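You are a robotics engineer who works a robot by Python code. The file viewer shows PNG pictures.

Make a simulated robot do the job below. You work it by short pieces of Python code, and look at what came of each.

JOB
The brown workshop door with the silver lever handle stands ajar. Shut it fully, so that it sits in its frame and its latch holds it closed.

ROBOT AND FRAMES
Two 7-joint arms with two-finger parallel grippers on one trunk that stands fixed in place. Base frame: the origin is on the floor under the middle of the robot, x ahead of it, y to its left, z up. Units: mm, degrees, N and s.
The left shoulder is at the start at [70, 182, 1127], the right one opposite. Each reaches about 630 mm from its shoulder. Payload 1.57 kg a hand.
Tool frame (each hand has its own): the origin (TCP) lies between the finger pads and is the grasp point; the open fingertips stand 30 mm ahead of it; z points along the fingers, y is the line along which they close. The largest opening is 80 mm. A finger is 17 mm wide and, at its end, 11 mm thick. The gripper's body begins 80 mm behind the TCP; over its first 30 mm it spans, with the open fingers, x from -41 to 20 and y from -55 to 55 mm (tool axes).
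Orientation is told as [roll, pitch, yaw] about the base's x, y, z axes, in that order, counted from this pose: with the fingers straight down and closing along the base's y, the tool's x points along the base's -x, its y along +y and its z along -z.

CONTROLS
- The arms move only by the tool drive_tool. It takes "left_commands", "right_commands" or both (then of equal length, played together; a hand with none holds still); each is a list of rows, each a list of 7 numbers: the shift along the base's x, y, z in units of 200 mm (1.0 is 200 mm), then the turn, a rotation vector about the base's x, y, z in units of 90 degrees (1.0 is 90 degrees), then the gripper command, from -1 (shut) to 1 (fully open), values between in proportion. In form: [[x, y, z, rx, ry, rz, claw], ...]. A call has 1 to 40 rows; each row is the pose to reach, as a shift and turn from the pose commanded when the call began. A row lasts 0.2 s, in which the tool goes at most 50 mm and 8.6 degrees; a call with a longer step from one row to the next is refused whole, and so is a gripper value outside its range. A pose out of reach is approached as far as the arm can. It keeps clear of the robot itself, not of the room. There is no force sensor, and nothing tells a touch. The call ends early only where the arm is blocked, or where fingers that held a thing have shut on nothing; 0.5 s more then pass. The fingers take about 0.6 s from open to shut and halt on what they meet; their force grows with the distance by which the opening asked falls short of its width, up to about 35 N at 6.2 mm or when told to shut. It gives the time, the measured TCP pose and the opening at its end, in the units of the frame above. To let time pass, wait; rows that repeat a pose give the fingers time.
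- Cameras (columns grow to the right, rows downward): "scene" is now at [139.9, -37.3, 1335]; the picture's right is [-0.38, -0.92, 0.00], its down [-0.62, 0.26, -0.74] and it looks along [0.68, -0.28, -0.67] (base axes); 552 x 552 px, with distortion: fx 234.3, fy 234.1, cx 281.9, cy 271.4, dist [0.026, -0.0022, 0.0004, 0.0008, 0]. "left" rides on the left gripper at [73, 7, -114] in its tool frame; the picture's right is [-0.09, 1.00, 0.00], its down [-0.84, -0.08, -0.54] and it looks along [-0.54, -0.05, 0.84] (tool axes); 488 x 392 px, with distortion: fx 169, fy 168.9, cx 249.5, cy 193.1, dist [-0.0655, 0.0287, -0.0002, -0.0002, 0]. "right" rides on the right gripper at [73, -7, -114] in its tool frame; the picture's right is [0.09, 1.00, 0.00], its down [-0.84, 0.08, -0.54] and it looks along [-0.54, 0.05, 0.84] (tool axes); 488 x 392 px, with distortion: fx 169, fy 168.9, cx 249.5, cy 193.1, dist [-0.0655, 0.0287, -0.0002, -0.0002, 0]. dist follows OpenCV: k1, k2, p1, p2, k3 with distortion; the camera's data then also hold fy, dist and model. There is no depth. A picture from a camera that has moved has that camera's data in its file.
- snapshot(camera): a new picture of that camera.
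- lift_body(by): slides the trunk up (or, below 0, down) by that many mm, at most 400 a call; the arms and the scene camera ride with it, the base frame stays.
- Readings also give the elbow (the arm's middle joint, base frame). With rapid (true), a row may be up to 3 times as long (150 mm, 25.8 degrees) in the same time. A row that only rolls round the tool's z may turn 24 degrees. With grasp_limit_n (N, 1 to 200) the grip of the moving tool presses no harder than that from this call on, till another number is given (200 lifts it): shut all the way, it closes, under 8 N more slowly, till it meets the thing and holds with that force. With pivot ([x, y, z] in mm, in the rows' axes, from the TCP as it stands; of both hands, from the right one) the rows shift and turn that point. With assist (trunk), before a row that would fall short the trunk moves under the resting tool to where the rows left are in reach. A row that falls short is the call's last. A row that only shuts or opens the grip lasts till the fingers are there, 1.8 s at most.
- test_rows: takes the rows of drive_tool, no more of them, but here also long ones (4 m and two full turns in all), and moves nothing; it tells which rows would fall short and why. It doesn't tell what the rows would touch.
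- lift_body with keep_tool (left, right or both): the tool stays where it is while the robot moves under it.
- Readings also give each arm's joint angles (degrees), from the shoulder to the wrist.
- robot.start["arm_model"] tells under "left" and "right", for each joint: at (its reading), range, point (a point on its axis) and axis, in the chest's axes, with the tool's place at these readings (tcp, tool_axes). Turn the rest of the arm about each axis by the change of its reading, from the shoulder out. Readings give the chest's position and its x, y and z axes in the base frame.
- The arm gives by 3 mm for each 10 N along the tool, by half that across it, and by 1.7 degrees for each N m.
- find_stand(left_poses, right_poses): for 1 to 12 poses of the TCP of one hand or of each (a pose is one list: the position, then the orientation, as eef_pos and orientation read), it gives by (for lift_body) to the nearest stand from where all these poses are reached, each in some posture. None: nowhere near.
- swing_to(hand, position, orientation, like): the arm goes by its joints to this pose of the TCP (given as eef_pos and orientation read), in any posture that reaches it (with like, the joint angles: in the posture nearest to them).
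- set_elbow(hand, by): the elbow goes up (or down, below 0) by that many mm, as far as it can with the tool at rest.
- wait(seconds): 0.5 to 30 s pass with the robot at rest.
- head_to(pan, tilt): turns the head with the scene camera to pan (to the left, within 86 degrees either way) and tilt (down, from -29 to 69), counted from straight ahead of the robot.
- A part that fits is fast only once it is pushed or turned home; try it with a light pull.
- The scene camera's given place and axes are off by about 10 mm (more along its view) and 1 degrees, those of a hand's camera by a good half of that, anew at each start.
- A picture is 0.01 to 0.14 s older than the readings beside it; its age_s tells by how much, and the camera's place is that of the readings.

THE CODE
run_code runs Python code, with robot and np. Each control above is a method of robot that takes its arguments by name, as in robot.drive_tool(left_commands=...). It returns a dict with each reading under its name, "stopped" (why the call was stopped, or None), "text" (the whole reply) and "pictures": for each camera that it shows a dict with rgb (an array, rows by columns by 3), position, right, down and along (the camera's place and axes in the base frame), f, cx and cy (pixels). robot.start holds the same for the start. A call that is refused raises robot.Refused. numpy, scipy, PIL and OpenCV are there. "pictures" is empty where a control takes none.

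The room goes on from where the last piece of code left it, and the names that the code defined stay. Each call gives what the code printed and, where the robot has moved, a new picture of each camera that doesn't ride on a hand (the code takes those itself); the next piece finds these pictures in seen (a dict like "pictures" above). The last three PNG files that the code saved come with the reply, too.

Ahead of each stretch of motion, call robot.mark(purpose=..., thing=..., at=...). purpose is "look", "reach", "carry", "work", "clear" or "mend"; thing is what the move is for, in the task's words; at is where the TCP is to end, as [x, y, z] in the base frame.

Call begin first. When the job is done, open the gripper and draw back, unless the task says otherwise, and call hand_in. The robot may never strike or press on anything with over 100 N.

Request:
begin()

```text
The code runs in /workdir/runs/start0.
time: 0.0
left_eef_pos: [327.5, 44.5, 1201.3]
left_orientation: [-0.3, -0.1, 0.2]
left_finger_gap: 80.4
left_joint angles: [148.4, -0.2, -116.6, 45.4, -31.1, 115.1, -134.7]
left_elbow: [193.7, 161.3, 1308.5]
right_eef_pos: [179.5, -141.6, 1148.1]
right_orientation: [0.0, 0.0, 0.1]
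right_finger_gap: 80.0
right_joint angles: [133.9, 42.4, -64.3, 116.8, -29.7, 115.1, -82.6]
right_elbow: [187.5, -313.1, 1254.8]
trunk travel left (down, up): [-765.0, 175.0]
chest position: [2.2, -1.5, 1127.9]
chest axes: [[1.0, 0.0, -0.0019], [0.0, 1.0, 0.0008], [0.0019, -0.0008, 1.0]]
head pan, tilt: [-22.5, 42.3]
at 0 s; pictures: scene
```

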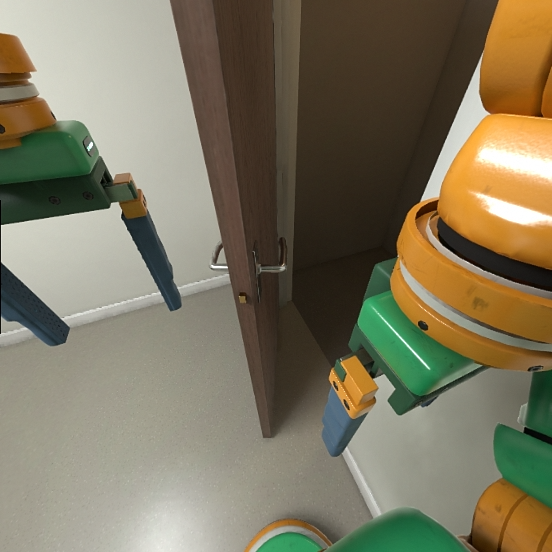

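```python
from PIL import Image
import cv2, json
print({k:v for k,v in robot.start.items() if k not in('pictures','text')})
def save(p,name,scale=2):
    im=Image.fromarray(p['rgb']); im=im.resize((im.width*scale,im.height*scale),Image.LANCZOS); im.save(name)
P={}
for c in ['scene','left','right']:
    r=robot.snapshot(camera=c)
    P[c]=r['pictures'][c]
    print(c,{k:v for k,v in P[c].items() if k!='rgb'})
    save(P[c],c+'.png')
```

```text
{'stopped': None, 'time': 0.0, 'left_eef_pos': [327.5, 44.5, 1201.3], 'left_orientation': [-0.3, -0.1, 0.2], 'left_finger_gap': 80.4, 'left_joint angles': [148.4, -0.2, -116.6, 45.4, -31.1, 115.1, -134.7], 'left_elbow': [193.7, 161.3, 1308.5], 'right_eef_pos': [179.5, -141.6, 1148.1], 'right_orientation': [0.0, 0.0, 0.1], 'right_finger_gap': 80.0, 'right_joint angles': [133.9, 42.4, -64.3, 116.8, -29.7, 115.1, -82.6], 'right_elbow': [187.5, -313.1, 1254.8], 'trunk travel left (down, up)': [-765.0, 175.0], 'chest position': [2.2, -1.5, 1127.9], 'chest axes': [[1.0, 0.0, -0.0019], [0.0, 1.0, 0.0008], [0.0019, -0.0008, 1.0]], 'head pan, tilt': [-22.5, 42.3], 'arm_model': {'left': {'at': [148.43, -0.23, -116.6, 45.38, -31.09, 115.11, -134.73], 'range': [[-66.0, 170.0], [-23.0, 147.0], [-147.0, 147.0], [2.0, 144.0], [-164.0, 164.0], [-115.0, 115.0], [-172.0, 172.0]], 'point': [[67.9, 130.7, -0.2], [67.9, 182.9, -0.2], [102.1, 182.7, 55.7], [190.4, 162.2, 180.8], [233.8, 135.0, 225.9], [321.1, 47.4, 285.0], [321.4, 47.1, 230.0]], 'axis': [[0.0, -1.0, 0.0008], [-0.853, 0.0004, 0.5219], [-0.5219, 0.0034, -0.853], [0.7637, 0.4473, -0.4655], [-0.6371, 0.6389, -0.4312], [0.708, 0.7062, 0.0005], [-0.0057, 0.005, 1.0]], 'slides': [False, False, False, False, False, False, False], 'tcp': [322.3, 46.3, 75.0], 'tool_axes': [[-1.0, -0.0036, -0.0057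], [-0.0036, 1.0, -0.005], [0.0057, -0.005, -1.0]]}, 'right': {'at': [133.89, 42.42, -64.33, 116.84, -29.66, 115.1, -82.6], 'range': [[-66.0, 170.0], [-23.0, 147.0], [-147.0, 147.0], [2.0, 144.0], [-164.0, 164.0], [-115.0, 115.0], [-172.0, 172.0]], 'point': [[67.9, -128.9, 0.0], [67.9, -181.1, 0.1], [102.7, -225.3, 33.7], [186.9, -313.4, 128.6], [191.3, -262.2, 173.5], [175.1, -139.0, 231.5], [175.3, -139.1, 176.5]], 'axis': [[0.0, -1.0, 0.0008], [0.6947, -0.0006, -0.7193], [0.531, -0.6741, 0.5134], [-0.8363, -0.3194, 0.4456], [-0.118, 0.8986, 0.4226], [-0.9917, -0.1287, -0.0033], [0.0035, -0.0012, -1.0]], 'slides': [False, False, False, False, False, False, False], 'tcp': [175.8, -139.3, 21.5], 'tool_axes': [[-1.0, 0.0, -0.0035], [0.0, 1.0, -0.0012], [0.0035, -0.0012, -1.0]]}}}
scene {'position': array([ 139.9,  -37.3, 1335. ]), 'right': array([-0.3835, -0.9235,  0.    ]), 'down': array([-0.6224,  0.2584, -0.7388]), 'along': array([ 0.6823, -0.2833, -0.6739]), 'f': 234.3, 'cx': 281.9, 'cy': 271.4, 'fy': 234.1, 'dist': array([ 0.026 , -0.0022,  0.0004,  0.0008,  0.    ]), 'model': 'radial', 'age_s': 0.032}
left {'position': array([ 254.6,   50.5, 1316.3]), 'right': array([ 0.0869,  0.9962, -0.005 ]), 'down': array([ 0.8359, -0.0702,  0.5444]), 'along': array([ 0.5419, -0.0515, -0.8389]), 'f': 169.0, 'cx': 249.5, 'cy': 193.1, 'fy': 168.9, 'dist': array([-0.0655,  0.0287, -0.0002, -0.0002,  0.    ]), 'model': 'radial', 'age_s': 0.019}
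right {'position': array([ 106.6, -147.7, 1262.7]), 'right': array([-0.0915,  0.9959,  0.    ]), 'down': array([0.8369, 0.0769, 0.542 ]), 'along': array([ 0.5398,  0.0497, -0.8404]), 'f': 169.0, 'cx': 249.5, 'cy': 193.1, 'fy': 168.9, 'dist': array([-0.0655,  0.0287, -0.0002, -0.0002,  0.    ]), 'model': 'radial', 'age_s': 0.024}
at 0 s; pictures: scene.png, left.png, right.png
```

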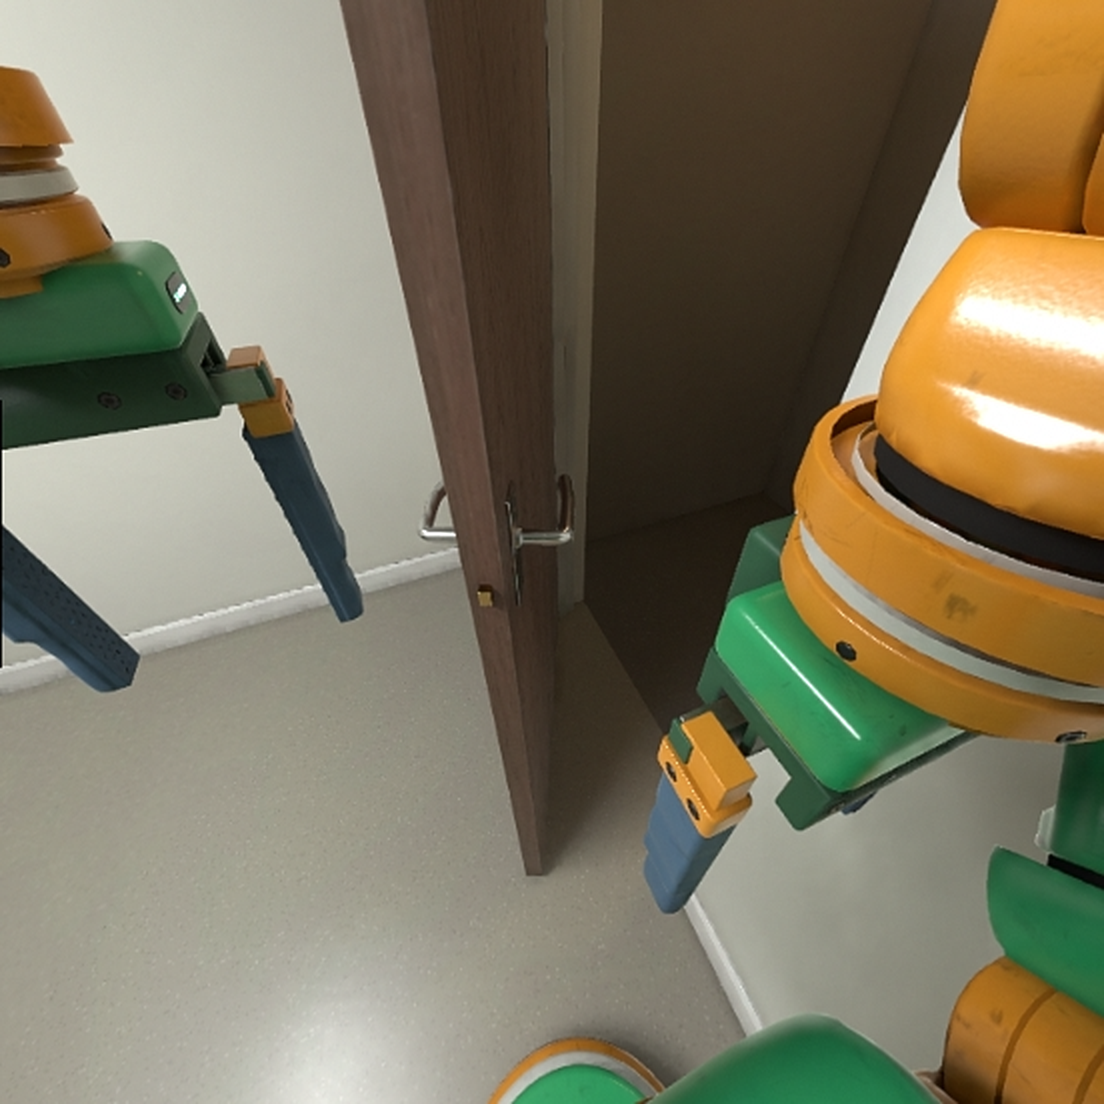

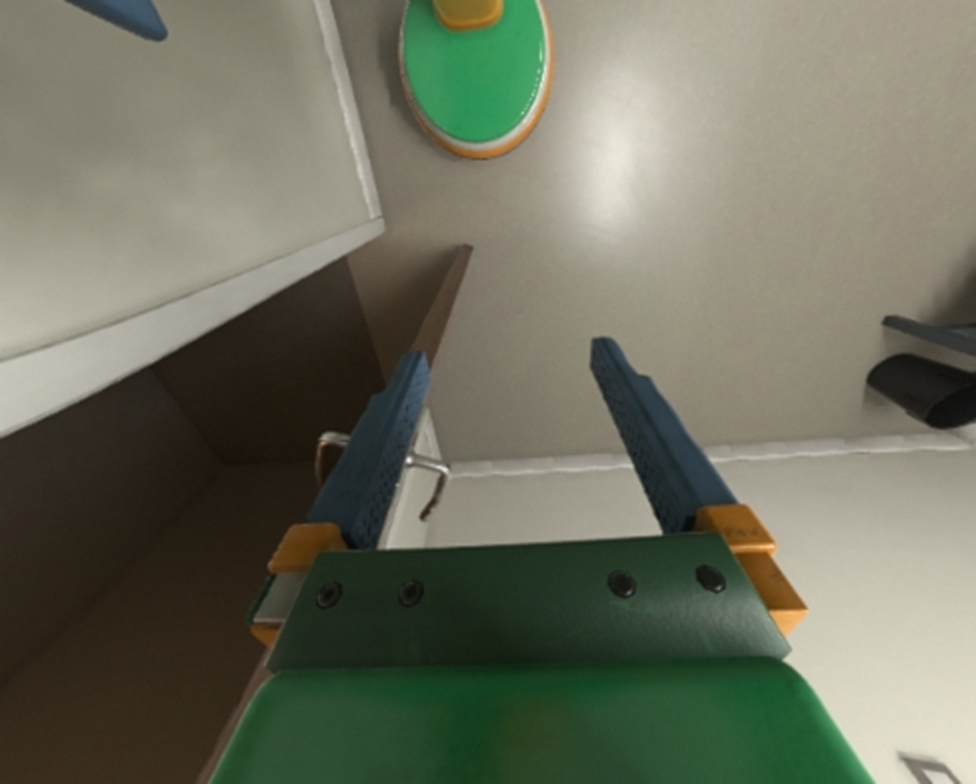

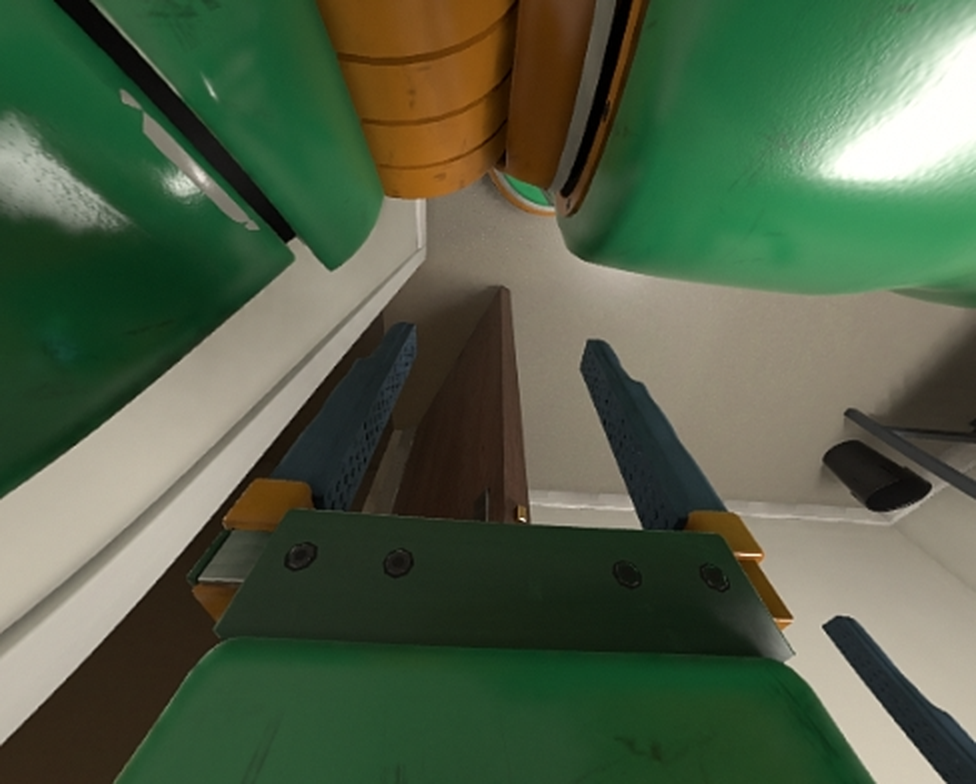

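```python
def ray(p,u,v):
    K=np.array([[p['f'],0,p['cx']],[0,p['fy'],p['cy']],[0,0,1.]])
    n=cv2.undistortPointsIter(np.array([[[u,v]]],float),K,np.array(p['dist'],float),None,None,(3,100,1e-9))[0,0]
    d=n[0]*p['right']+n[1]*p['down']+p['along']
    return np.array(p['position'],float),d/np.linalg.norm(d)
def onz(p,u,v,z=0):
    o,d=ray(p,u,v); return o+d*(z-o[2])/d[2]
def proj(p,X):
    X=np.atleast_2d(np.array(X,float))-p['position']
    c=np.stack([X@p['right'],X@p['down'],X@p['along']],1)
    K=np.array([[p['f'],0,p['cx']],[0,p['fy'],p['cy']],[0,0,1.]])
    return cv2.projectPoints(c,np.zeros(3),np.zeros(3),K,np.array(p['dist'],float))[0][:,0]
def tri(*obs):
    A=np.zeros((3,3));b=np.zeros(3);R=[]
    for p,u,v in obs:
        o,d=ray(p,u,v);M=np.eye(3)-np.outer(d,d);A+=M;b+=M@o;R.append((o,M))
    X=np.linalg.solve(A,b)
    return X.round(1),[round(float(np.linalg.norm(M@(X-o))),1) for o,M in R]
def crop(p,box,name,s=8,gain=1.0):
    a=np.clip(p['rgb'].astype(float)*gain,0,255).astype(np.uint8)
    im=Image.fromarray(a).crop(box); im=im.resize((im.width*s,im.height*s),Image.BICUBIC); im.save(name)
np.set_printoptions(precision=1,suppress=True)
S,L,R=P['scene'],P['left'],P['right']
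for n,(u,v) in dict(db1=(527,876),db2=(547,875),thr_far=(582,603),thr2=(660,728),sk1=(688,915),sk2=(745,1035),far1=(0,695),far2=(460,568)).items():
    print('S',n,onz(S,u/2,v/2))
for n,(u,v) in dict(db1=(473,247),db2=(461,244),jamb1=(385,232),jamb0=(383,217),jamb2=(347,257),thr=(385,385),sk=(330,0),far=(450,477),farj=(428,410)).items():
    print('L',n,onz(L,u/2,v/2))
for n,(u,v) in dict(db1=(510,288),db2=(499,286),jamb1=(426,257),jamb0=(426,248),sk=(426,200),jamb2=(383,316)).items():
    print('R',n,onz(R,u/2,v/2))
print('latch',tri((S,486/2,597/2),(R,522/2,514/2)))
print('elbow left handle',tri((S,424/2,533/2),(L,446/2,470/2)))
print('elbow right handle',tri((S,568/2,538/2),(L,323/2,438/2)))
print('tip left handle',tri((S,441/2,484/2),(L,424/2,518/2)))
crop(S,(195,220,305,320),'a.png',9,1.4)
crop(L,(140,180,250,280),'b.png',9,1.2)
crop(R,(170,100,290,280),'c.png',6,1.4)
```

```text
S db1 [447.7 -70.7   0. ]
S db2 [ 431.4 -114.9    0. ]
S thr_far [1160.  -533.8    0. ]
S thr2 [ 637.3 -549.5    0. ]
S sk1 [ 243.  -380.5    0. ]
S sk2 [  49.3 -379.     0. ]
S far1 [1516.1 1253.1    0. ]
S far2 [1512.5 -158.9    0. ]
L db1 [485.7 -72.7   0. ]
L db2 [ 471.2 -115.4    0. ]
L jamb1 [ 403.6 -385.4    0. ]
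L jamb0 [ 353.8 -379.7   -0. ]
L jamb2 [ 475.4 -553.1    0. ]
L thr [1053.7 -560.6    0. ]
L sk [-179.3 -378.6    0. ]
L far [1693.5 -360.5    0. ]
L farj [1214.1 -388.1    0. ]
R db1 [476.  -72.1   0. ]
R db2 [ 472.3 -114.     0. ]
R jamb1 [ 390.4 -385.3    0. ]
R jamb0 [ 359.2 -384.8    0. ]
R sk [ 205.2 -382.4    0. ]
R jamb2 [ 630.5 -560.    -0. ]
latch (array([ 433.7,  -85.4, 1012.7]), [7.7, 7.7])
elbow left handle (array([584.2, -48.7, 987.4]), [11.4, 11.4])
elbow right handle (array([ 518.6, -200.8,  982.5]), [12.0, 12.0])
tip left handle (array([ 622.9,  -80.8, 1027.8]), [16.0, 16.0])
at 0 s; pictures: a.png, b.png, c.png
```

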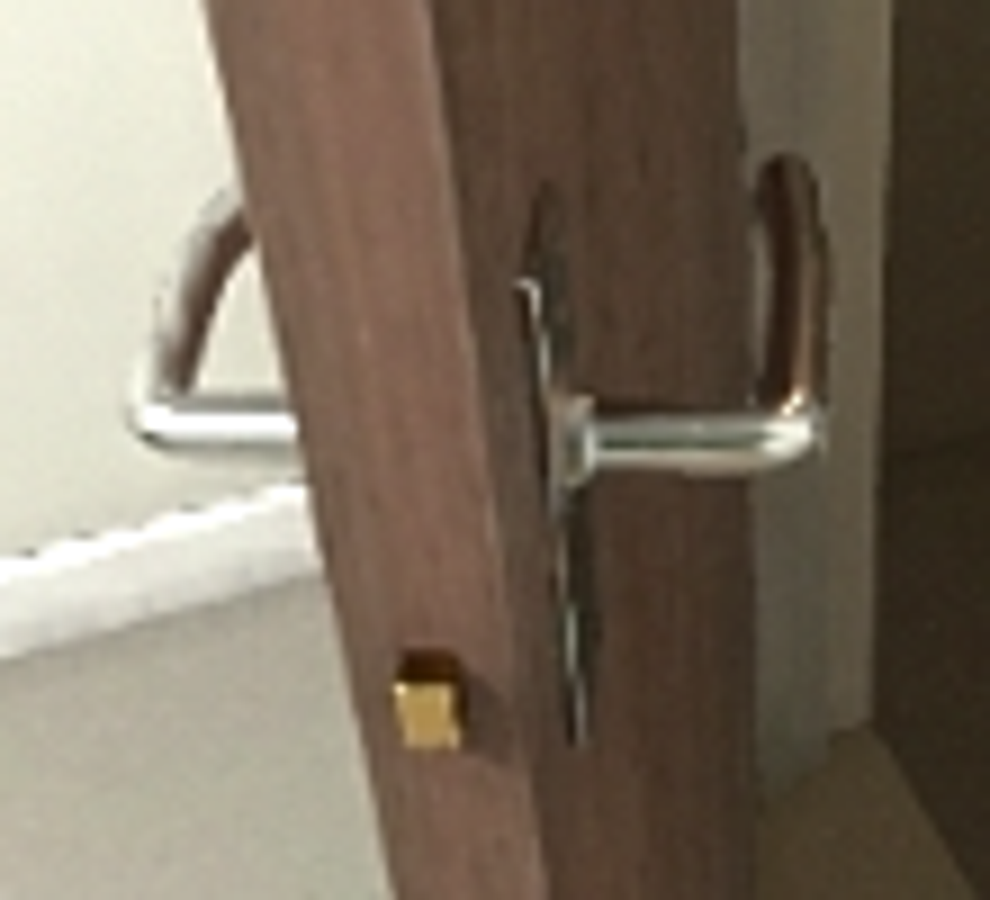

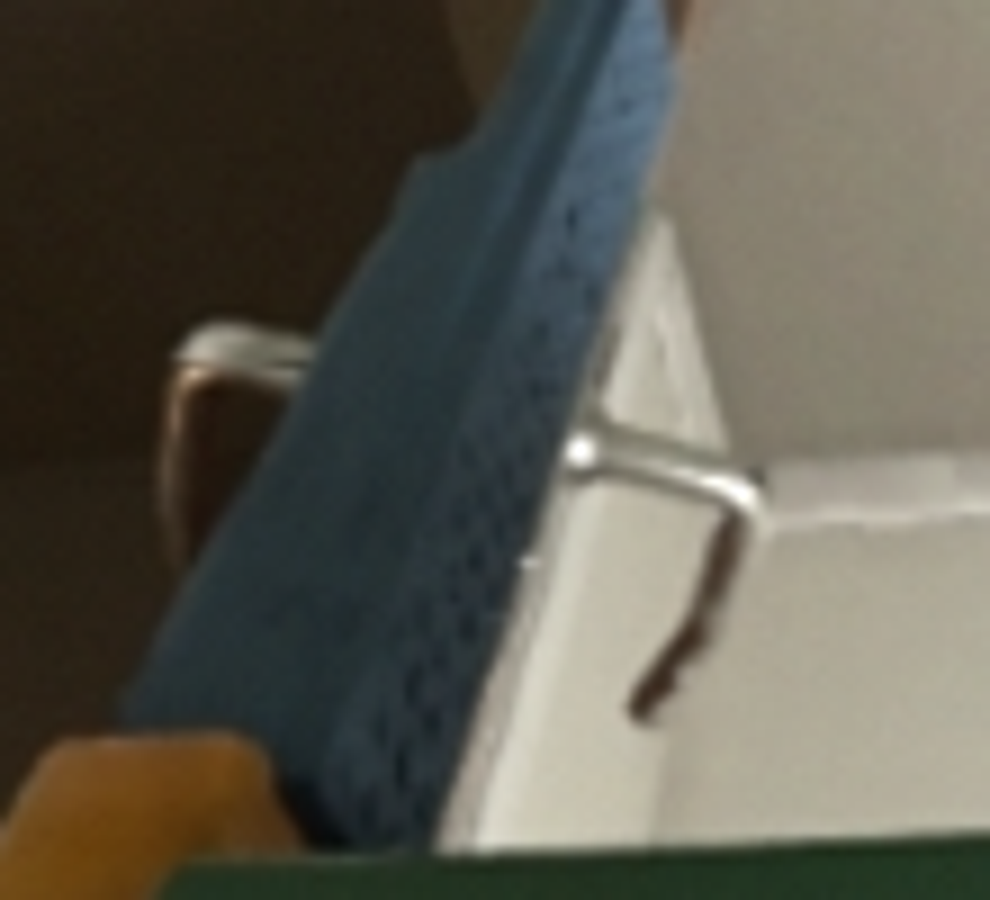

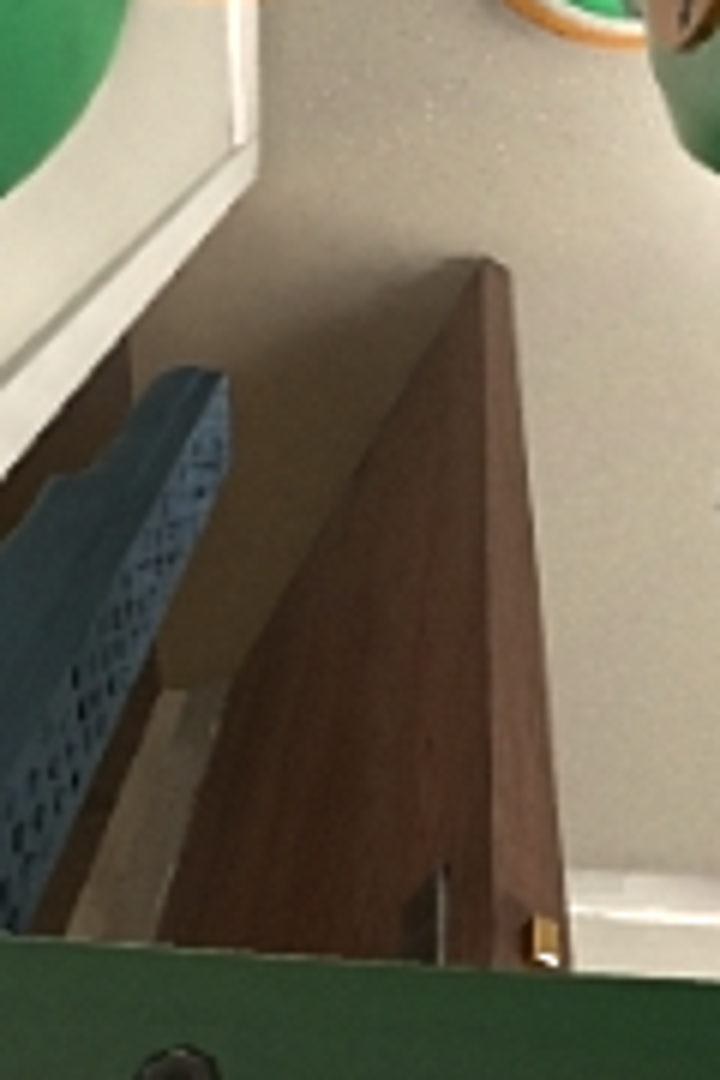

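```python
def avg(c,n=8):
    ps=[robot.snapshot(camera=c)['pictures'][c] for i in range(n)]
    p=dict(ps[0]); p['rgb']=np.mean([q['rgb'].astype(float) for q in ps],0).round().astype(np.uint8); return p
S,L,R=avg('scene'),avg('left'),avg('right')
from PIL import ImageDraw
def gcrop(p,box,name,s=8,gamma=0.8,step=10,pts=None,lines=None):
    a=(255*(p['rgb']/255.)**gamma).astype(np.uint8)
    im=Image.fromarray(a).crop(box); im=im.resize((im.width*s,im.height*s),Image.BICUBIC)
    d=ImageDraw.Draw(im)
    f=lambda u,v:((u-box[0]+.5)*s,(v-box[1]+.5)*s)
    for u in range((box[0]//step+1)*step,box[2],step):
        x=f(u,0)[0]; d.line([(x,0),(x,8)],fill='cyan'); d.text((x+2,8),str(u),fill='cyan')
    for v in range((box[1]//step+1)*step,box[3],step):
        y=f(0,v)[1]; d.line([(0,y),(8,y)],fill='cyan'); d.text((10,y-5),str(v),fill='cyan')
    if pts is not None:
        for u,v in pts:
            x,y=f(u,v); d.ellipse([x-2,y-2,x+2,y+2],fill='red')
    if lines is not None:
        for l in lines: d.line([f(u,v) for u,v in l],fill='lime')
    im.save(name)
gcrop(S,(228,283,258,313),'a.png',30)
gcrop(R,(235,235,275,270),'b.png',24)
gcrop(L,(150,90,250,150),'c.png',10)
```

```text
at 0 s; pictures: a.png, b.png, c.png
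```

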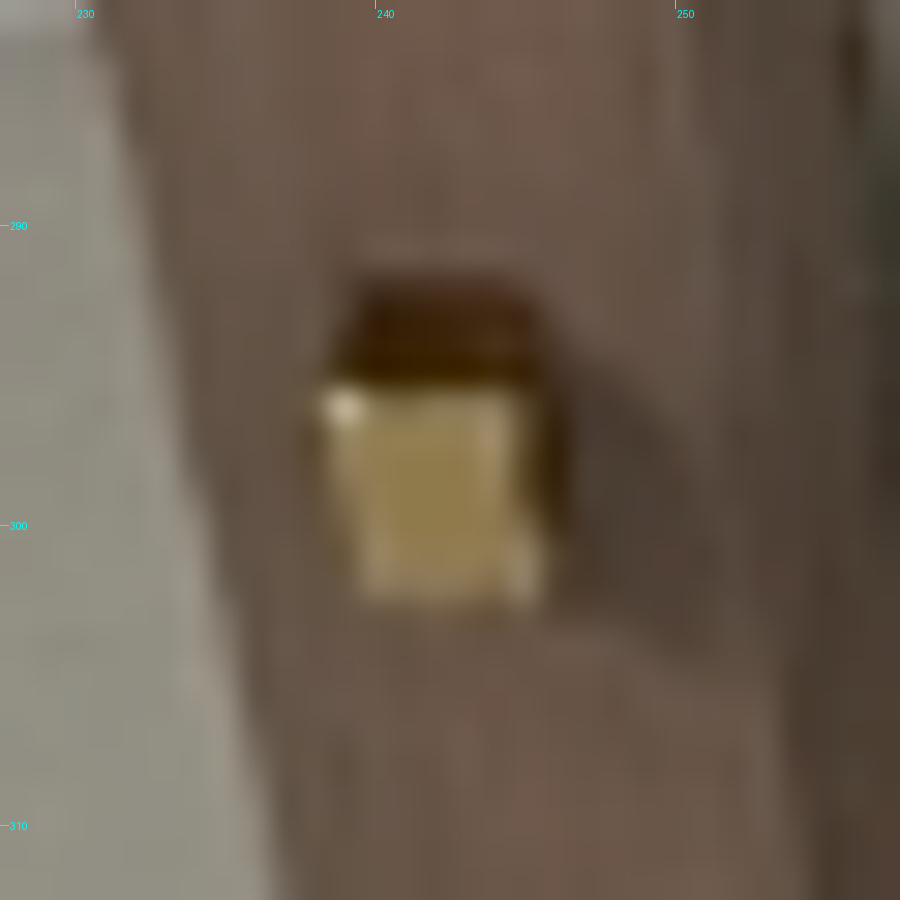

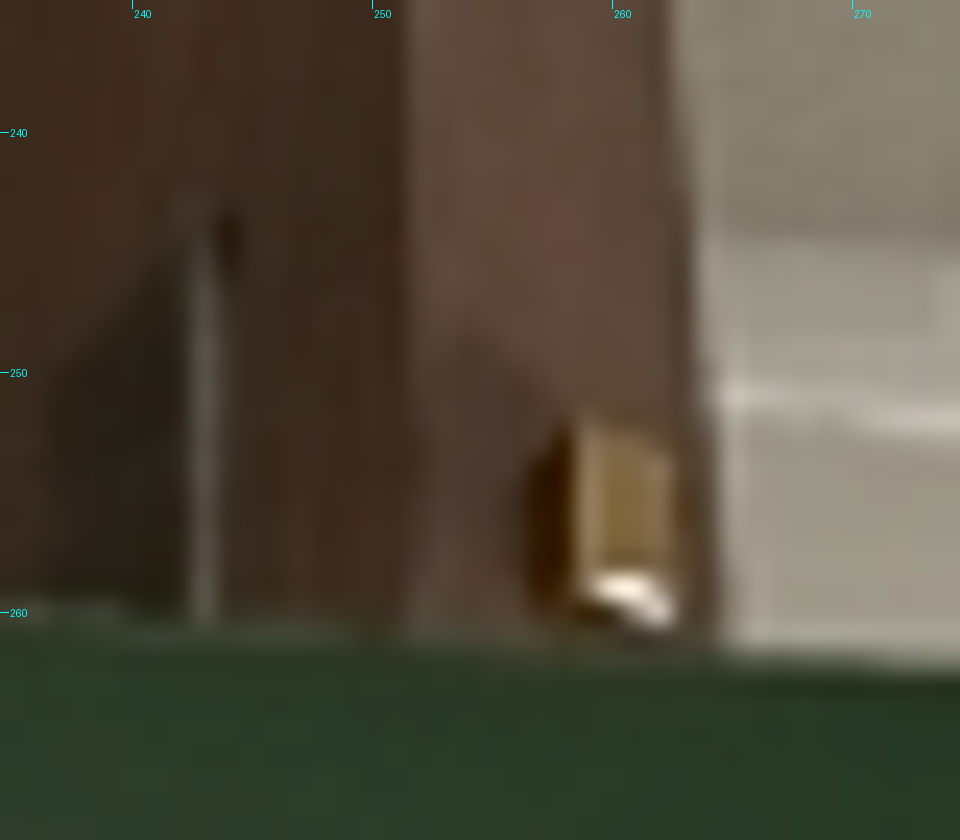

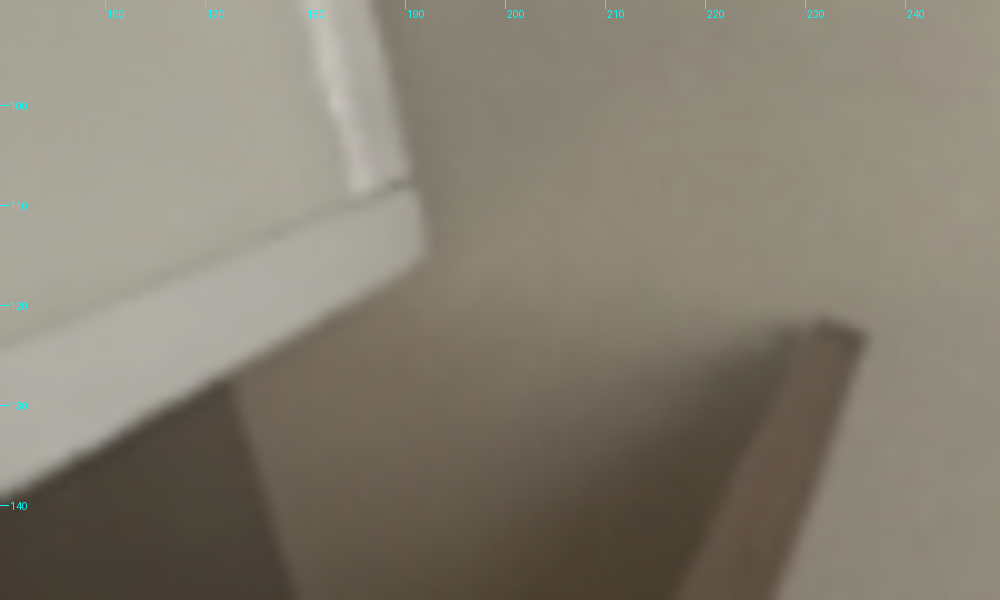

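```python
gcrop(S,(200,225,300,315),'a.png',10)
gcrop(L,(150,190,240,280),'b.png',11)
gcrop(R,(160,100,280,240),'c.png',7)
```

```text
at 0 s; pictures: a.png, b.png, c.png
```

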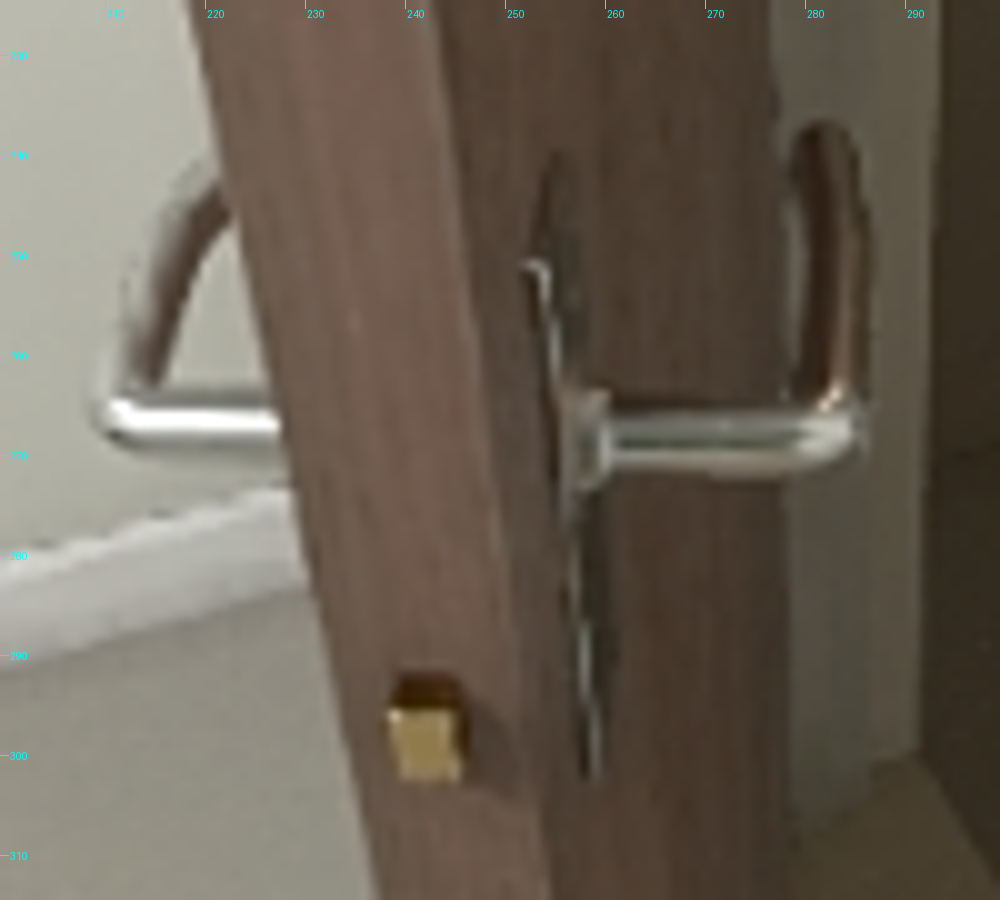

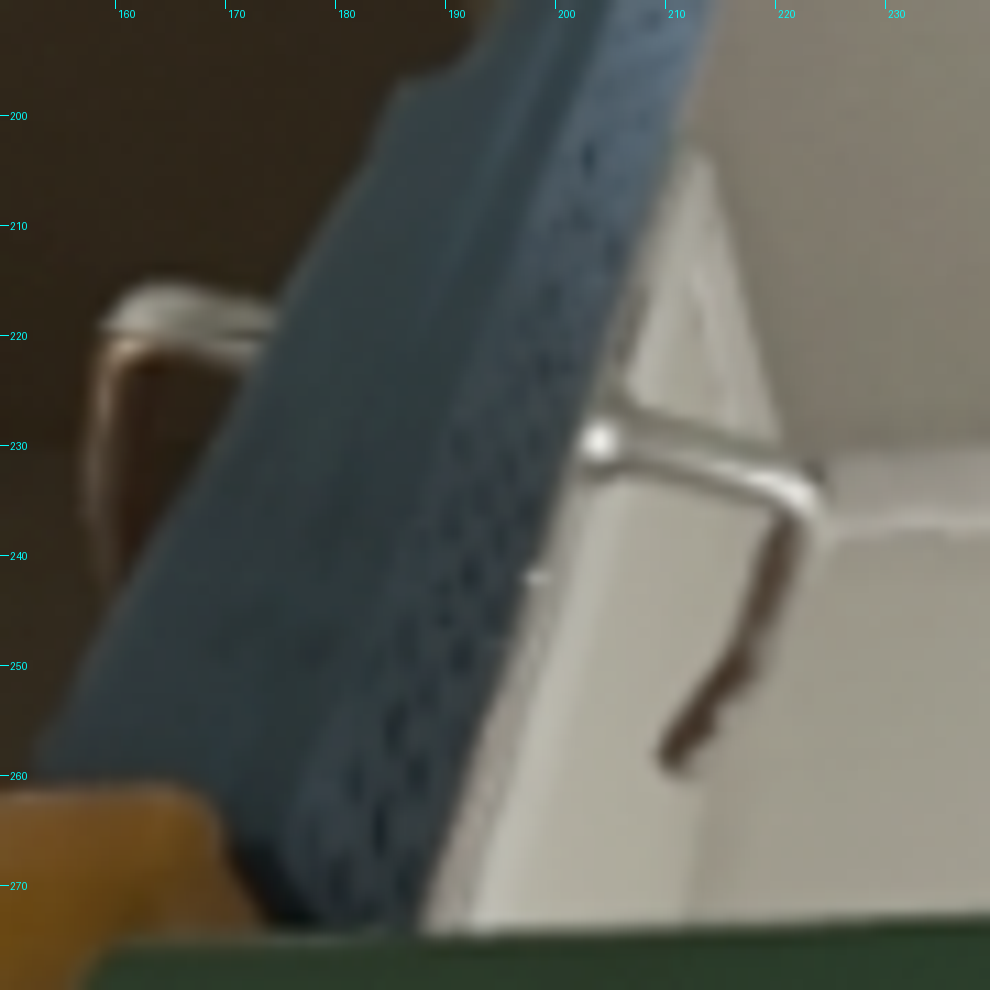

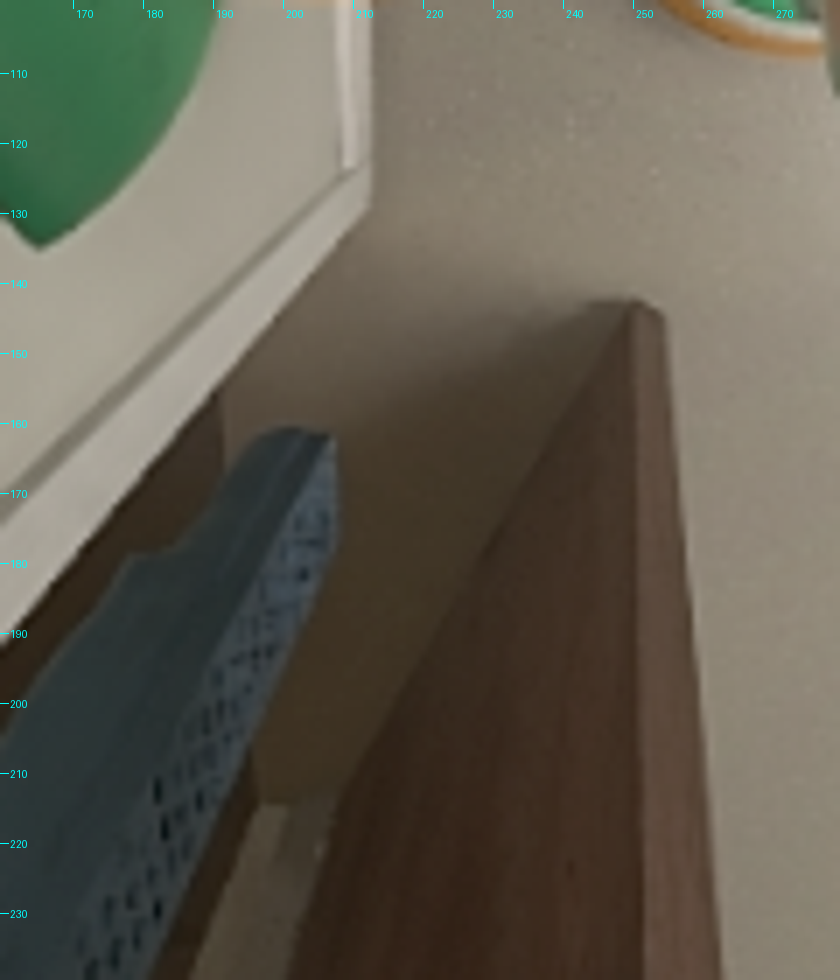

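```python
from scipy.spatial.transform import Rotation as Rot
R0=np.diag([-1.,1,-1])
def Rof(o): return Rot.from_euler('xyz',o,degrees=True).as_matrix()@R0
def oof(Rm): return Rot.from_matrix(Rm@R0.T).as_euler('xyz',degrees=True)
st=robot.start
def tips(st,h):
    p=np.array(st[h+'_eef_pos']);Rm=Rof(st[h+'_orientation']);g=st[h+'_finger_gap']/2
    return [[p+Rm@np.array([x,s*(g+y),30]) for x,y in[(-8.5,0),(8.5,0),(8.5,11),(-8.5,11),(-8.5,0)]] for s in(-1,1)]
ln=[proj(S,t) for h in('left','right') for t in tips(st,h)]
gcrop(S,(30,270,200,370),'a.png',6,lines=ln)
gcrop(S,(250,400,390,530),'b.png',7,lines=ln)
ln=[proj(R,t) for h in('left','right') for t in tips(st,h)]
gcrop(R,(170,130,470,350),'c.png',4,lines=ln,step=20)
```

```text
at 0 s; pictures: a.png, b.png, c.png
```

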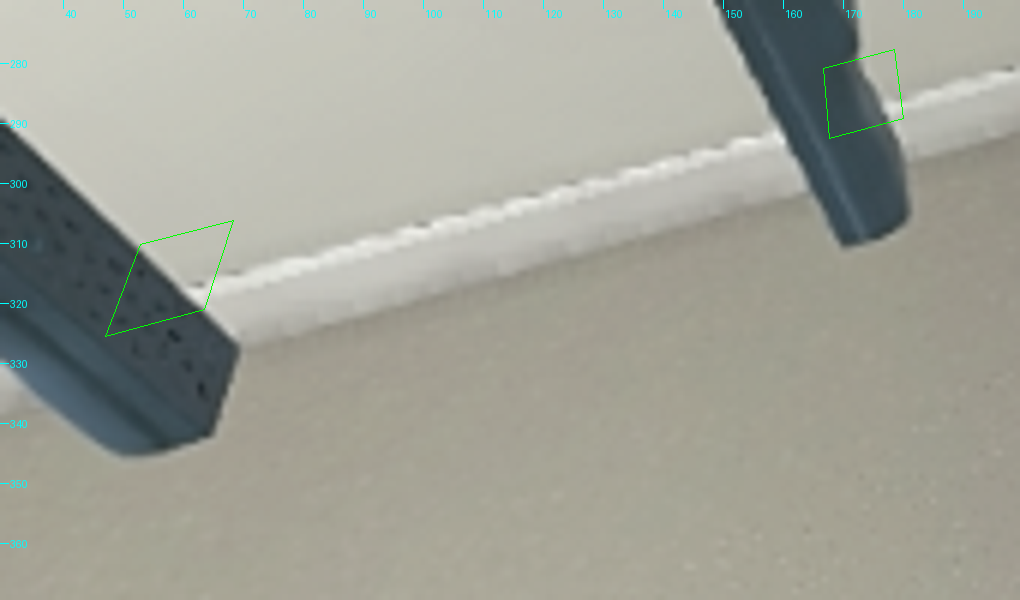

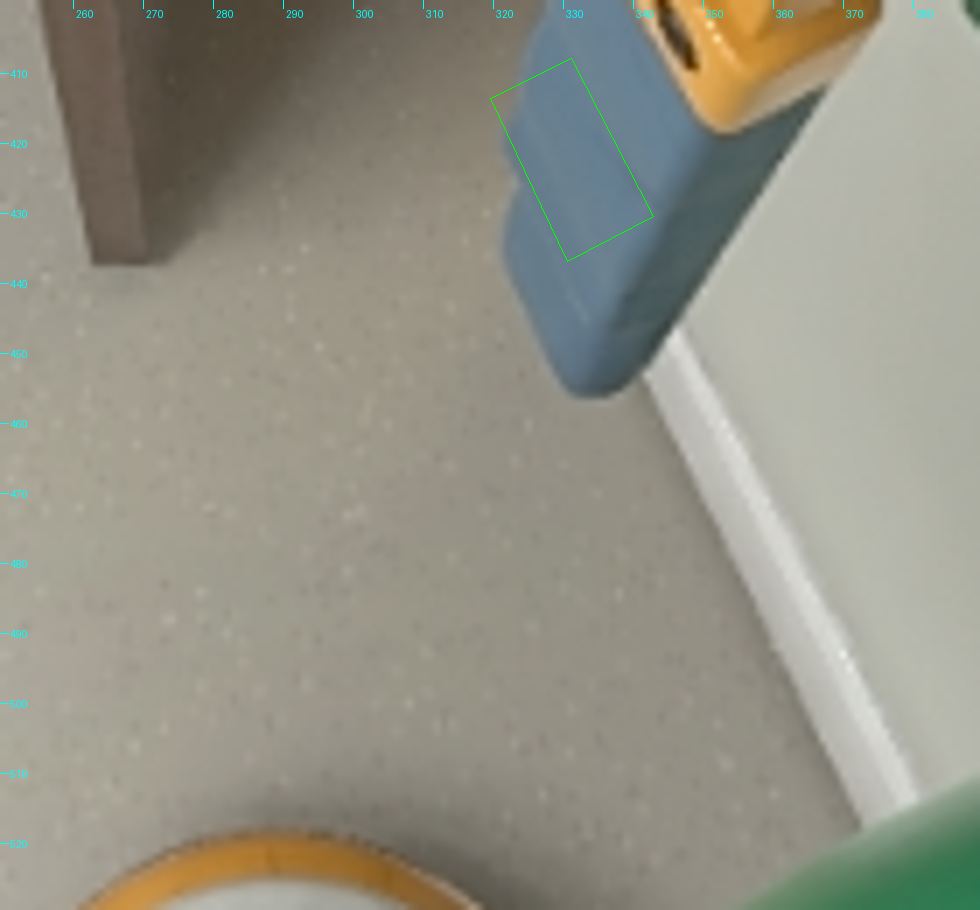

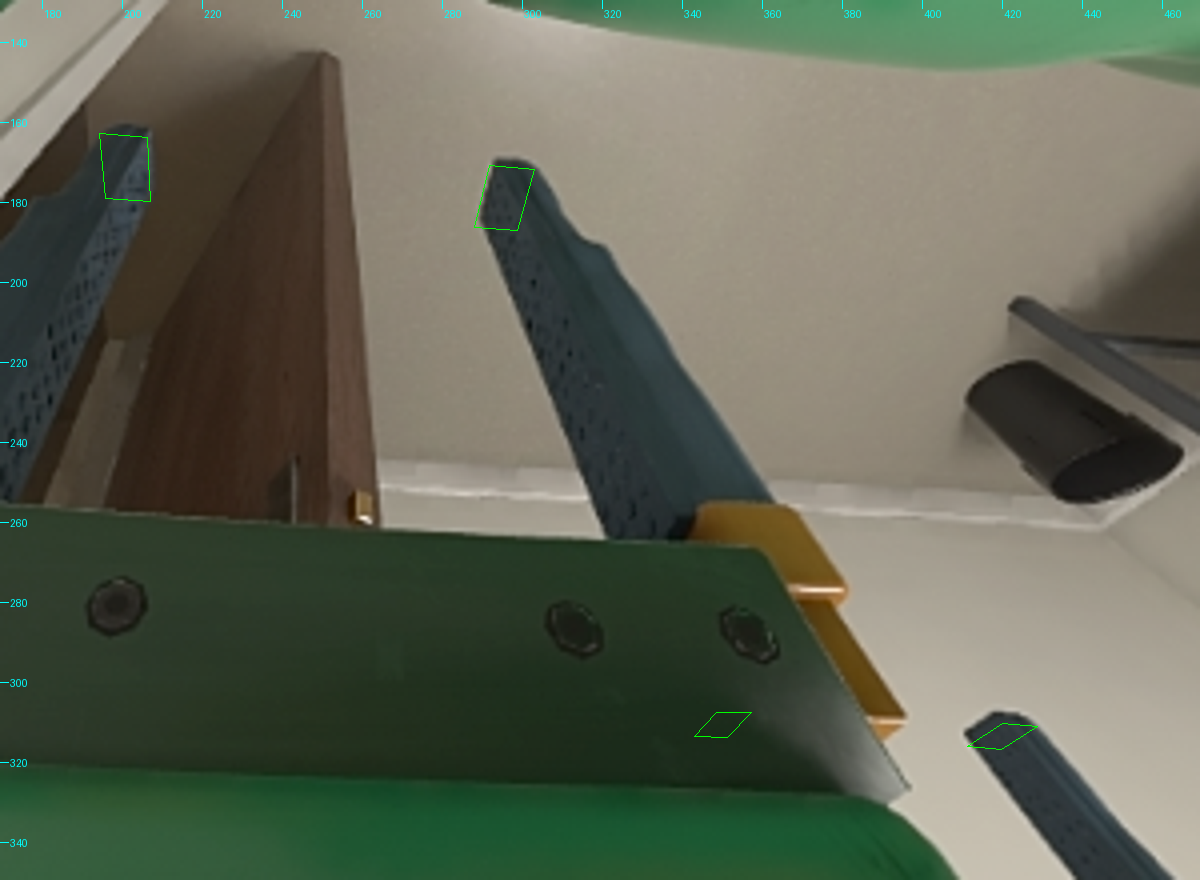

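```python
from scipy.optimize import least_squares
from scipy.ndimage import map_coordinates, gaussian_filter
def edge(p,a,b,n=10,w=2.5):
    g=gaussian_filter(p['rgb'].astype(float).mean(2),0.6)
    a=np.array(a,float);b=np.array(b,float);t=(b-a)/np.linalg.norm(b-a);nn=np.array([-t[1],t[0]]);out=[]
    ss=np.arange(-w,w+.01,.1)
    for f in np.linspace(0,1,n):
        c=a+(b-a)*f
        pr=np.mean([map_coordinates(g,[(c[1]+k*t[1]+ss*nn[1]),(c[0]+k*t[0]+ss*nn[0])],order=3,mode='nearest') for k in(-2,-1,0,1,2)],0)
        i=np.argmax(np.abs(np.gradient(pr))); out.append(c+ss[i]*nn)
    return np.array(out)
def adj(p,x):
    M=np.stack([p['right'],p['down'],p['along']],1)
    M2=M@Rot.from_rotvec(np.radians(x[3:6])).as_matrix()
    q=dict(p);q['position']=p['position']+M@x[:3];q['right'],q['down'],q['along']=M2.T;return q
def lres(p,pts,X,dv):
    nn=np.cross(np.array(X,float)-p['position'],dv);nn/=np.linalg.norm(nn)
    return np.array([ray(p,u,v)[1]@nn*p['f'] for u,v in pts])
E=dict(SA=np.vstack([edge(S,(172,5),(218,225)),edge(S,(234,300),(261.5,430),6)]),
 SB=np.vstack([edge(S,(213.5,10),(243,228)),edge(S,(254,312),(269.5,430),6)]),
 RA=edge(R,(255,150),(262.3,235),6),RB=edge(R,(250.3,150),(251.5,240),6),
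 LA=edge(L,(235,126),(217,178),6),
 LJ=edge(L,(188,118),(5,215),12,3),RJ=edge(R,(208,134),(163,188),6),RJ2=edge(R,(140,215),(10,362),8,4),
 Rbot=edge(R,(246,149),(211,207),8,2),
 Lsk=edge(L,(166,4),(189.5,103),8),Ssk=edge(S,(343,457),(371,514),6),
 Sfar=edge(S,(301,5),(291.5,295),10),
 Sth=edge(S,(294,305),(326,358),6),Lth=edge(L,(174,131),(191,188),6),
 SJ=edge(S,(478,65),(423,193),6,3))
names=['ax','ay','th','t','b','h','s','jx','jy','wy','wa','fx','ty','lp']
x0=np.array([470,-72,24,42,60,1000,55,400,-385,-380,0,1200,-555,11.])
Z=np.array([0,0,1.])
def model(g):
    g=dict(zip(names,g));th=np.radians(g['th']);u=np.array([np.cos(th),-np.sin(th),0]);n=np.array([np.sin(th),np.cos(th),0])
    A=np.array([g['ax'],g['ay'],0]);B=A-n*g['t']
    g.update(u=u,n=n,A=A,B=B,E1=A+u*g['b']+n*g['s']+Z*g['h'],E2=B+u*g['b']-n*g['s']+Z*g['h'],La=(A+B)/2-u*g['lp']+Z*g['h'],J=np.array([g['jx'],g['jy'],0]),w=np.array([np.cos(np.radians(g['wa'])),np.sin(np.radians(g['wa'])),0]))
    return g
tl=tips(st,'left');tr=tips(st,'right')
def res0(x,verbose=False):
    s,l,r=adj(S,x[:6]),adj(L,x[6:12]),adj(R,x[12:18]);g=model(x[18:32]);o={}
    pt=lambda p,X,uv,w=1:(proj(p,X)[0]-uv)*w
    o['prior']=np.r_[x[:3]/[10,10,15],x[3:6]/1,x[6:9]/4,x[9:12]/.6,x[12:15]/4,x[15:18]/.6,(g['lp']-11)/2]*.6
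    for k,p,X in[('SA',s,g['A']),('SB',s,g['B']),('RA',r,g['A']),('RB',r,g['B']),('LA',l,g['A']),('LJ',l,g['J']),('RJ',r,g['J']),('RJ2',r,g['J']),('SJ',s,g['J'])]:
        o[k]=lres(p,E[k],X,Z)*.7
    o['Rbot']=lres(r,E['Rbot'],g['B']+Z*8,g['u'])*.5
    o['Lsk']=lres(l,E['Lsk'],[0,g['wy'],0],g['w'])*.5;o['Ssk']=lres(s,E['Ssk'],[0,g['wy'],0],g['w'])*.5
    F=np.array([g['fx'],g['ty'],0])
    o['Sfar']=lres(s,E['Sfar'],F,Z)*.5;o['Sth']=lres(s,E['Sth'],F,g['w'])*.2;o['Lth']=lres(l,E['Lth'],F,g['w'])*.2
    o['F']=np.r_[pt(s,F,(291.3,299.7),.5),pt(r,F,(196.3,214),.5)]
    o['Ab']=np.r_[pt(s,g['A']+8*Z,(262.6,437.3)),pt(l,g['A']+8*Z,(236.2,123)),pt(r,g['A']+8*Z,(254.7,144.5))]
    o['Bb']=np.r_[pt(s,g['B']+8*Z,(270.6,437.3)),pt(l,g['B']+8*Z,(231,121.3)),pt(r,g['B']+8*Z,(250,142.3))]
    o['Jb']=np.r_[pt(l,g['J'],(192.5,115.5)),pt(r,g['J'],(212.5,128.8))]
    o['E1']=np.r_[pt(s,g['E1'],(212,266.3)),pt(l,g['E1'],(222,234.3))]
    o['E2']=np.r_[pt(s,g['E2'],(282.3,268.3)),pt(l,g['E2'],(162,218.5))]
    o['La']=np.r_[pt(s,g['La'],(242,299)),pt(r,g['La'],(260.6,256.2))]
    o['tipS']=np.r_[pt(s,tl[1][0],(69.5,327.3),.7),pt(s,tl[1][1],(65,342),.7),pt(s,tl[0][1],(169.7,310.7),.7),pt(s,tr[1][2],(331,458),.3),pt(s,tr[1][3],(320.5,435),.3)]
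    o['tipR']=np.r_[pt(r,tr[0][1],(207,161.5),.7),pt(r,tr[1][1],(293,169),.7),pt(r,tr[1][0],(289.5,185),.5),pt(r,tl[1][0],(410.5,313),.4)]
    o['tipL']=np.r_[pt(l,tl[0][1],(212.7,175.5),.4),pt(l,tl[1][1],(295.5,169),.4)]
    if verbose:
        for k,v in o.items():print(k,v)
    return np.concatenate(list(o.values()))
sol=least_squares(res0,np.r_[np.zeros(18),x0],loss='soft_l1',f_scale=.7)
X=sol.x;res0(X,True);print(X[:18].reshape(3,6));G=model(X[18:]);print(G)
print(np.sqrt(np.diag(np.linalg.inv(sol.jac.T@sol.jac)))*.5)
```

```text
prior [-0.  -0.9 -0.1  0.3  0.   0.3 -0.5 -0.7 -0.9 -0.2  0.1  0.2 -0.2  0.3
 -0.1 -0.   0.3 -0.3  0. ]
SA [ 0.   0.  -0.  -0.   0.   0.   0.   0.  -0.1 -0.   0.   0.1 -0.1  0.
 -0.1 -0.1]
SB [-0.1 -0.2 -0.2 -0.1 -0.1 -0.  -0.  -0.1  0.   0.1  0.1  0.1 -0.   0.
  0.1 -0. ]
RA [-0.   0.  -0.   0.  -0.   0.1]
RB [0.1 0.  0.2 0.3 0.1 0.2]
LA [ 0.  -0.2 -0.  -0.1 -0.1 -0. ]
LJ [ 0.2  0.  -0.1 -0.  -0.2 -0.2 -0.2 -0.3 -0.2 -0.3 -0.3 -0.4]
RJ [ 0.  0.  0. -0.  0. -0.]
RJ2 [-0. -0. -0. -0. -0. -0. -0.  0.]
SJ [0.2 0.1 0.2 0.2 0.3 0.3]
Rbot [-0.1  0.   0.   0.  -0.  -0.1  0.  -0. ]
Lsk [-0.1 -0.1 -0.1 -0.1 -0.1 -0.  -0.   0. ]
Ssk [0.  0.1 0.1 0.1 0.  0.1]
Sfar [-0.1 -0.1 -0.1 -0.  -0.1 -0.   0.   0.1  0.1  0.1]
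Sth [0.  0.  0.  0.  0.  0.1]
Lth [0.1 0.1 0.1 0.1 0.  0.1]
F [-0.1 -0.  -0.1  0.1]
Ab [ 0.1 -0.4  0.2  0.1 -0.3 -0.2]
Bb [-0.  -0.   0.5 -0.1  0.1 -0.6]
Jb [-0.4  0.4 -0.4  0.2]
E1 [1.3 0.6 1.4 0.1]
E2 [ 1.6 -0.   0.8  0.4]
La [-0.4 -0.   0.4  0.7]
tipS [-0.  -0.5 -0.2  0.3 -0.8  0.3  0.4  0.   0.1 -0.5]
tipR [ 0.3 -0.1 -0.3 -0.  -0.4 -0.3 -0.4  0.5]
tipL [-0.4  0.1 -0.4 -0.1]
[[ -0.2 -14.4  -1.6   0.6   0.1   0.5]
 [ -3.1  -5.   -6.2  -0.2   0.1   0.2]
 [ -1.6   2.   -0.4  -0.    0.3  -0.3]]
{'ax': np.float64(477.7205394167548), 'ay': np.float64(-72.63513090129153), 'th': np.float64(24.930818952361488), 't': np.float64(37.83678476100926), 'b': np.float64(82.50859147764733), 'h': np.float64(1002.6646051384216), 's': np.float64(60.645152880565405), 'jx': np.float64(397.9358566284628), 'jy': np.float64(-388.51131666272914), 'wy': np.float64(-383.29165313528506), 'wa': np.float64(-0.23455189482577135), 'fx': np.float64(1214.3146791864986), 'ty': np.float64(-559.5960941377466), 'lp': np.float64(11.01179955624229), 'u': array([ 0.9, -0.4,  0. ]), 'n': array([0.4, 0.9, 0. ]), 'A': array([477.7, -72.6,   0. ]), 'B': array([ 461.8, -106.9,    0. ]), 'E1': array([ 578.1,  -52.4, 1002.7]), 'E2': array([ 511. , -196.7, 1002.7]), 'La': array([ 459.8,  -85.1, 1002.7]), 'J': array([ 397.9, -388.5,    0. ]), 'w': array([ 1., -0.,  0.])}
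[1.  0.7 0.8 0.1 0.1 0.1 1.2 0.9 2.6 0.1 0.2 0.2 0.6 0.6 1.1 0.1 0.1 0.2
 2.4 0.8 0.4 0.5 2.4 2.3 1.8 2.4 2.4 3.1 0.7 7.9 4.7 1.3]
at 0 s; pictures: none, as the robot has not moved
```

```python
CAL=dict(scene=X[:6].copy(),left=X[6:12].copy(),right=X[12:18].copy())
s,l,r=adj(S,X[:6]),adj(L,X[6:12]),adj(R,X[12:18])
def dc(P): return np.array([(P-G['A'])@G['u'],(P-G['A'])@G['n'],P[2]])
for uv in[(204,229.3),(222,234.3),(220.5,242),(217.5,249.5),(214,254.5),(211.3,258.5)]: print('L lever',dc(onz(l,*uv,G['h'])))
for uv in[(212,266.3),(213.5,257),(216,249.5),(220.5,243.5),(258,268.5),(282.3,268.3),(282.8,258),(283,249),(281.7,239.5)]: print('S lever',dc(onz(s,*uv,G['h'])))
print('far frame L',onz(l,213,203),onz(l,220.5,230))
print('far frame S',onz(s,279,307),onz(s,286.5,304),onz(s,286.7,301),onz(s,291.3,299.7))
print('door hinge end R',onz(r,207,213.5,8))
e=edge(S,(273.5,5),(277,230),8,2); 
for uv in e:
    o,d=ray(s,*uv); t=((G['B']-o)@G['n'])/(d@G['n']); print(uv,o+t*d)
e=edge(R,(205,220),(196,254),5,2); 
for uv in e:
    o,d=ray(r,*uv); t=((G['B']-o)@G['n'])/(d@G['n']); print(uv,o+t*d)
def Rh(psi,pitch=0,roll=0):
    # fingers at heading psi (to the right of +x), pitched down; roll 0: tool y up, camera on the room side
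    M=np.array([[0,0,1.],[1,0,0],[0,1,0]])
    return (Rot.from_euler('ZYX',[-psi,pitch,roll],degrees=True)).as_matrix()@M
print(Rh(0,90,-90))
gp=G['E1']+G['u']*60
for psi in(25,35,45,60):
    print(psi,robot.find_stand(right_poses=[list(gp)+list(oof(Rh(psi)))])['text'],'|',robot.find_stand(left_poses=[list(gp)+list(oof(Rh(psi)))])['text'])
```

```text
L lever [  81.6    7.7 1002.7]
L lever [  83.2   56.9 1002.7]
L lever [ 114.6   60.7 1002.7]
L lever [ 149.2   60.5 1002.7]
L lever [ 175.5   56.2 1002.7]
L lever [ 197.6   52.8 1002.7]
S lever [  84.6   64.1 1002.7]
S lever [ 118.3   69.3 1002.7]
S lever [ 148.1   70.6 1002.7]
S lever [ 173.9   65.5 1002.7]
S lever [  80.1  -40.7 1002.7]
S lever [  82.4  -95.  1002.7]
S lever [ 119.4  -94.9 1002.7]
S lever [ 155.   -94.2 1002.7]
S lever [ 196.4  -89.5 1002.7]
far frame L [1187.9 -395.9    0. ] [1557.  -390.8    0. ]
far frame S [1184.  -447.7    0. ] [1188.6 -510.     0. ] [1214.9 -523.3    0. ] [1213.  -560.6    0. ]
door hinge end R [1187.8 -451.     8. ]
[272.8   5. ] [1248.6 -472.7 1474. ]
[273.6  37.1] [1257.1 -476.7 1401.2]
[274.6  69.3] [1278.6 -486.6 1316.1]
[275.3 101.4] [1284.4 -489.3 1215.7]
[275.9 133.6] [1283.8 -489.1 1098.5]
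[275.7 165.7] [1225.1 -461.8  980.2]
[276.4 197.9] [1226.  -462.2  822.3]
[276.6 230. ] [1186.6 -443.9  657.1]
[206.2 220.3] [1160.1 -431.6  133.6]
[203.4 228.7] [1166.  -434.3  232.6]
[200.9 237.1] [1163.4 -433.1  329.4]
[198.4 245.6] [1157.4 -430.3  419.1]
[195.9 254. ] [1156.  -429.7  496.3]
[[-1.  0.  0.]
 [ 0.  1.  0.]
 [-0.  0. -1.]]
25 by: None | by: None
35 by: None | by: None
45 by: None | by: None
60 by: None | by: None
at 0 s; pictures: scene
```

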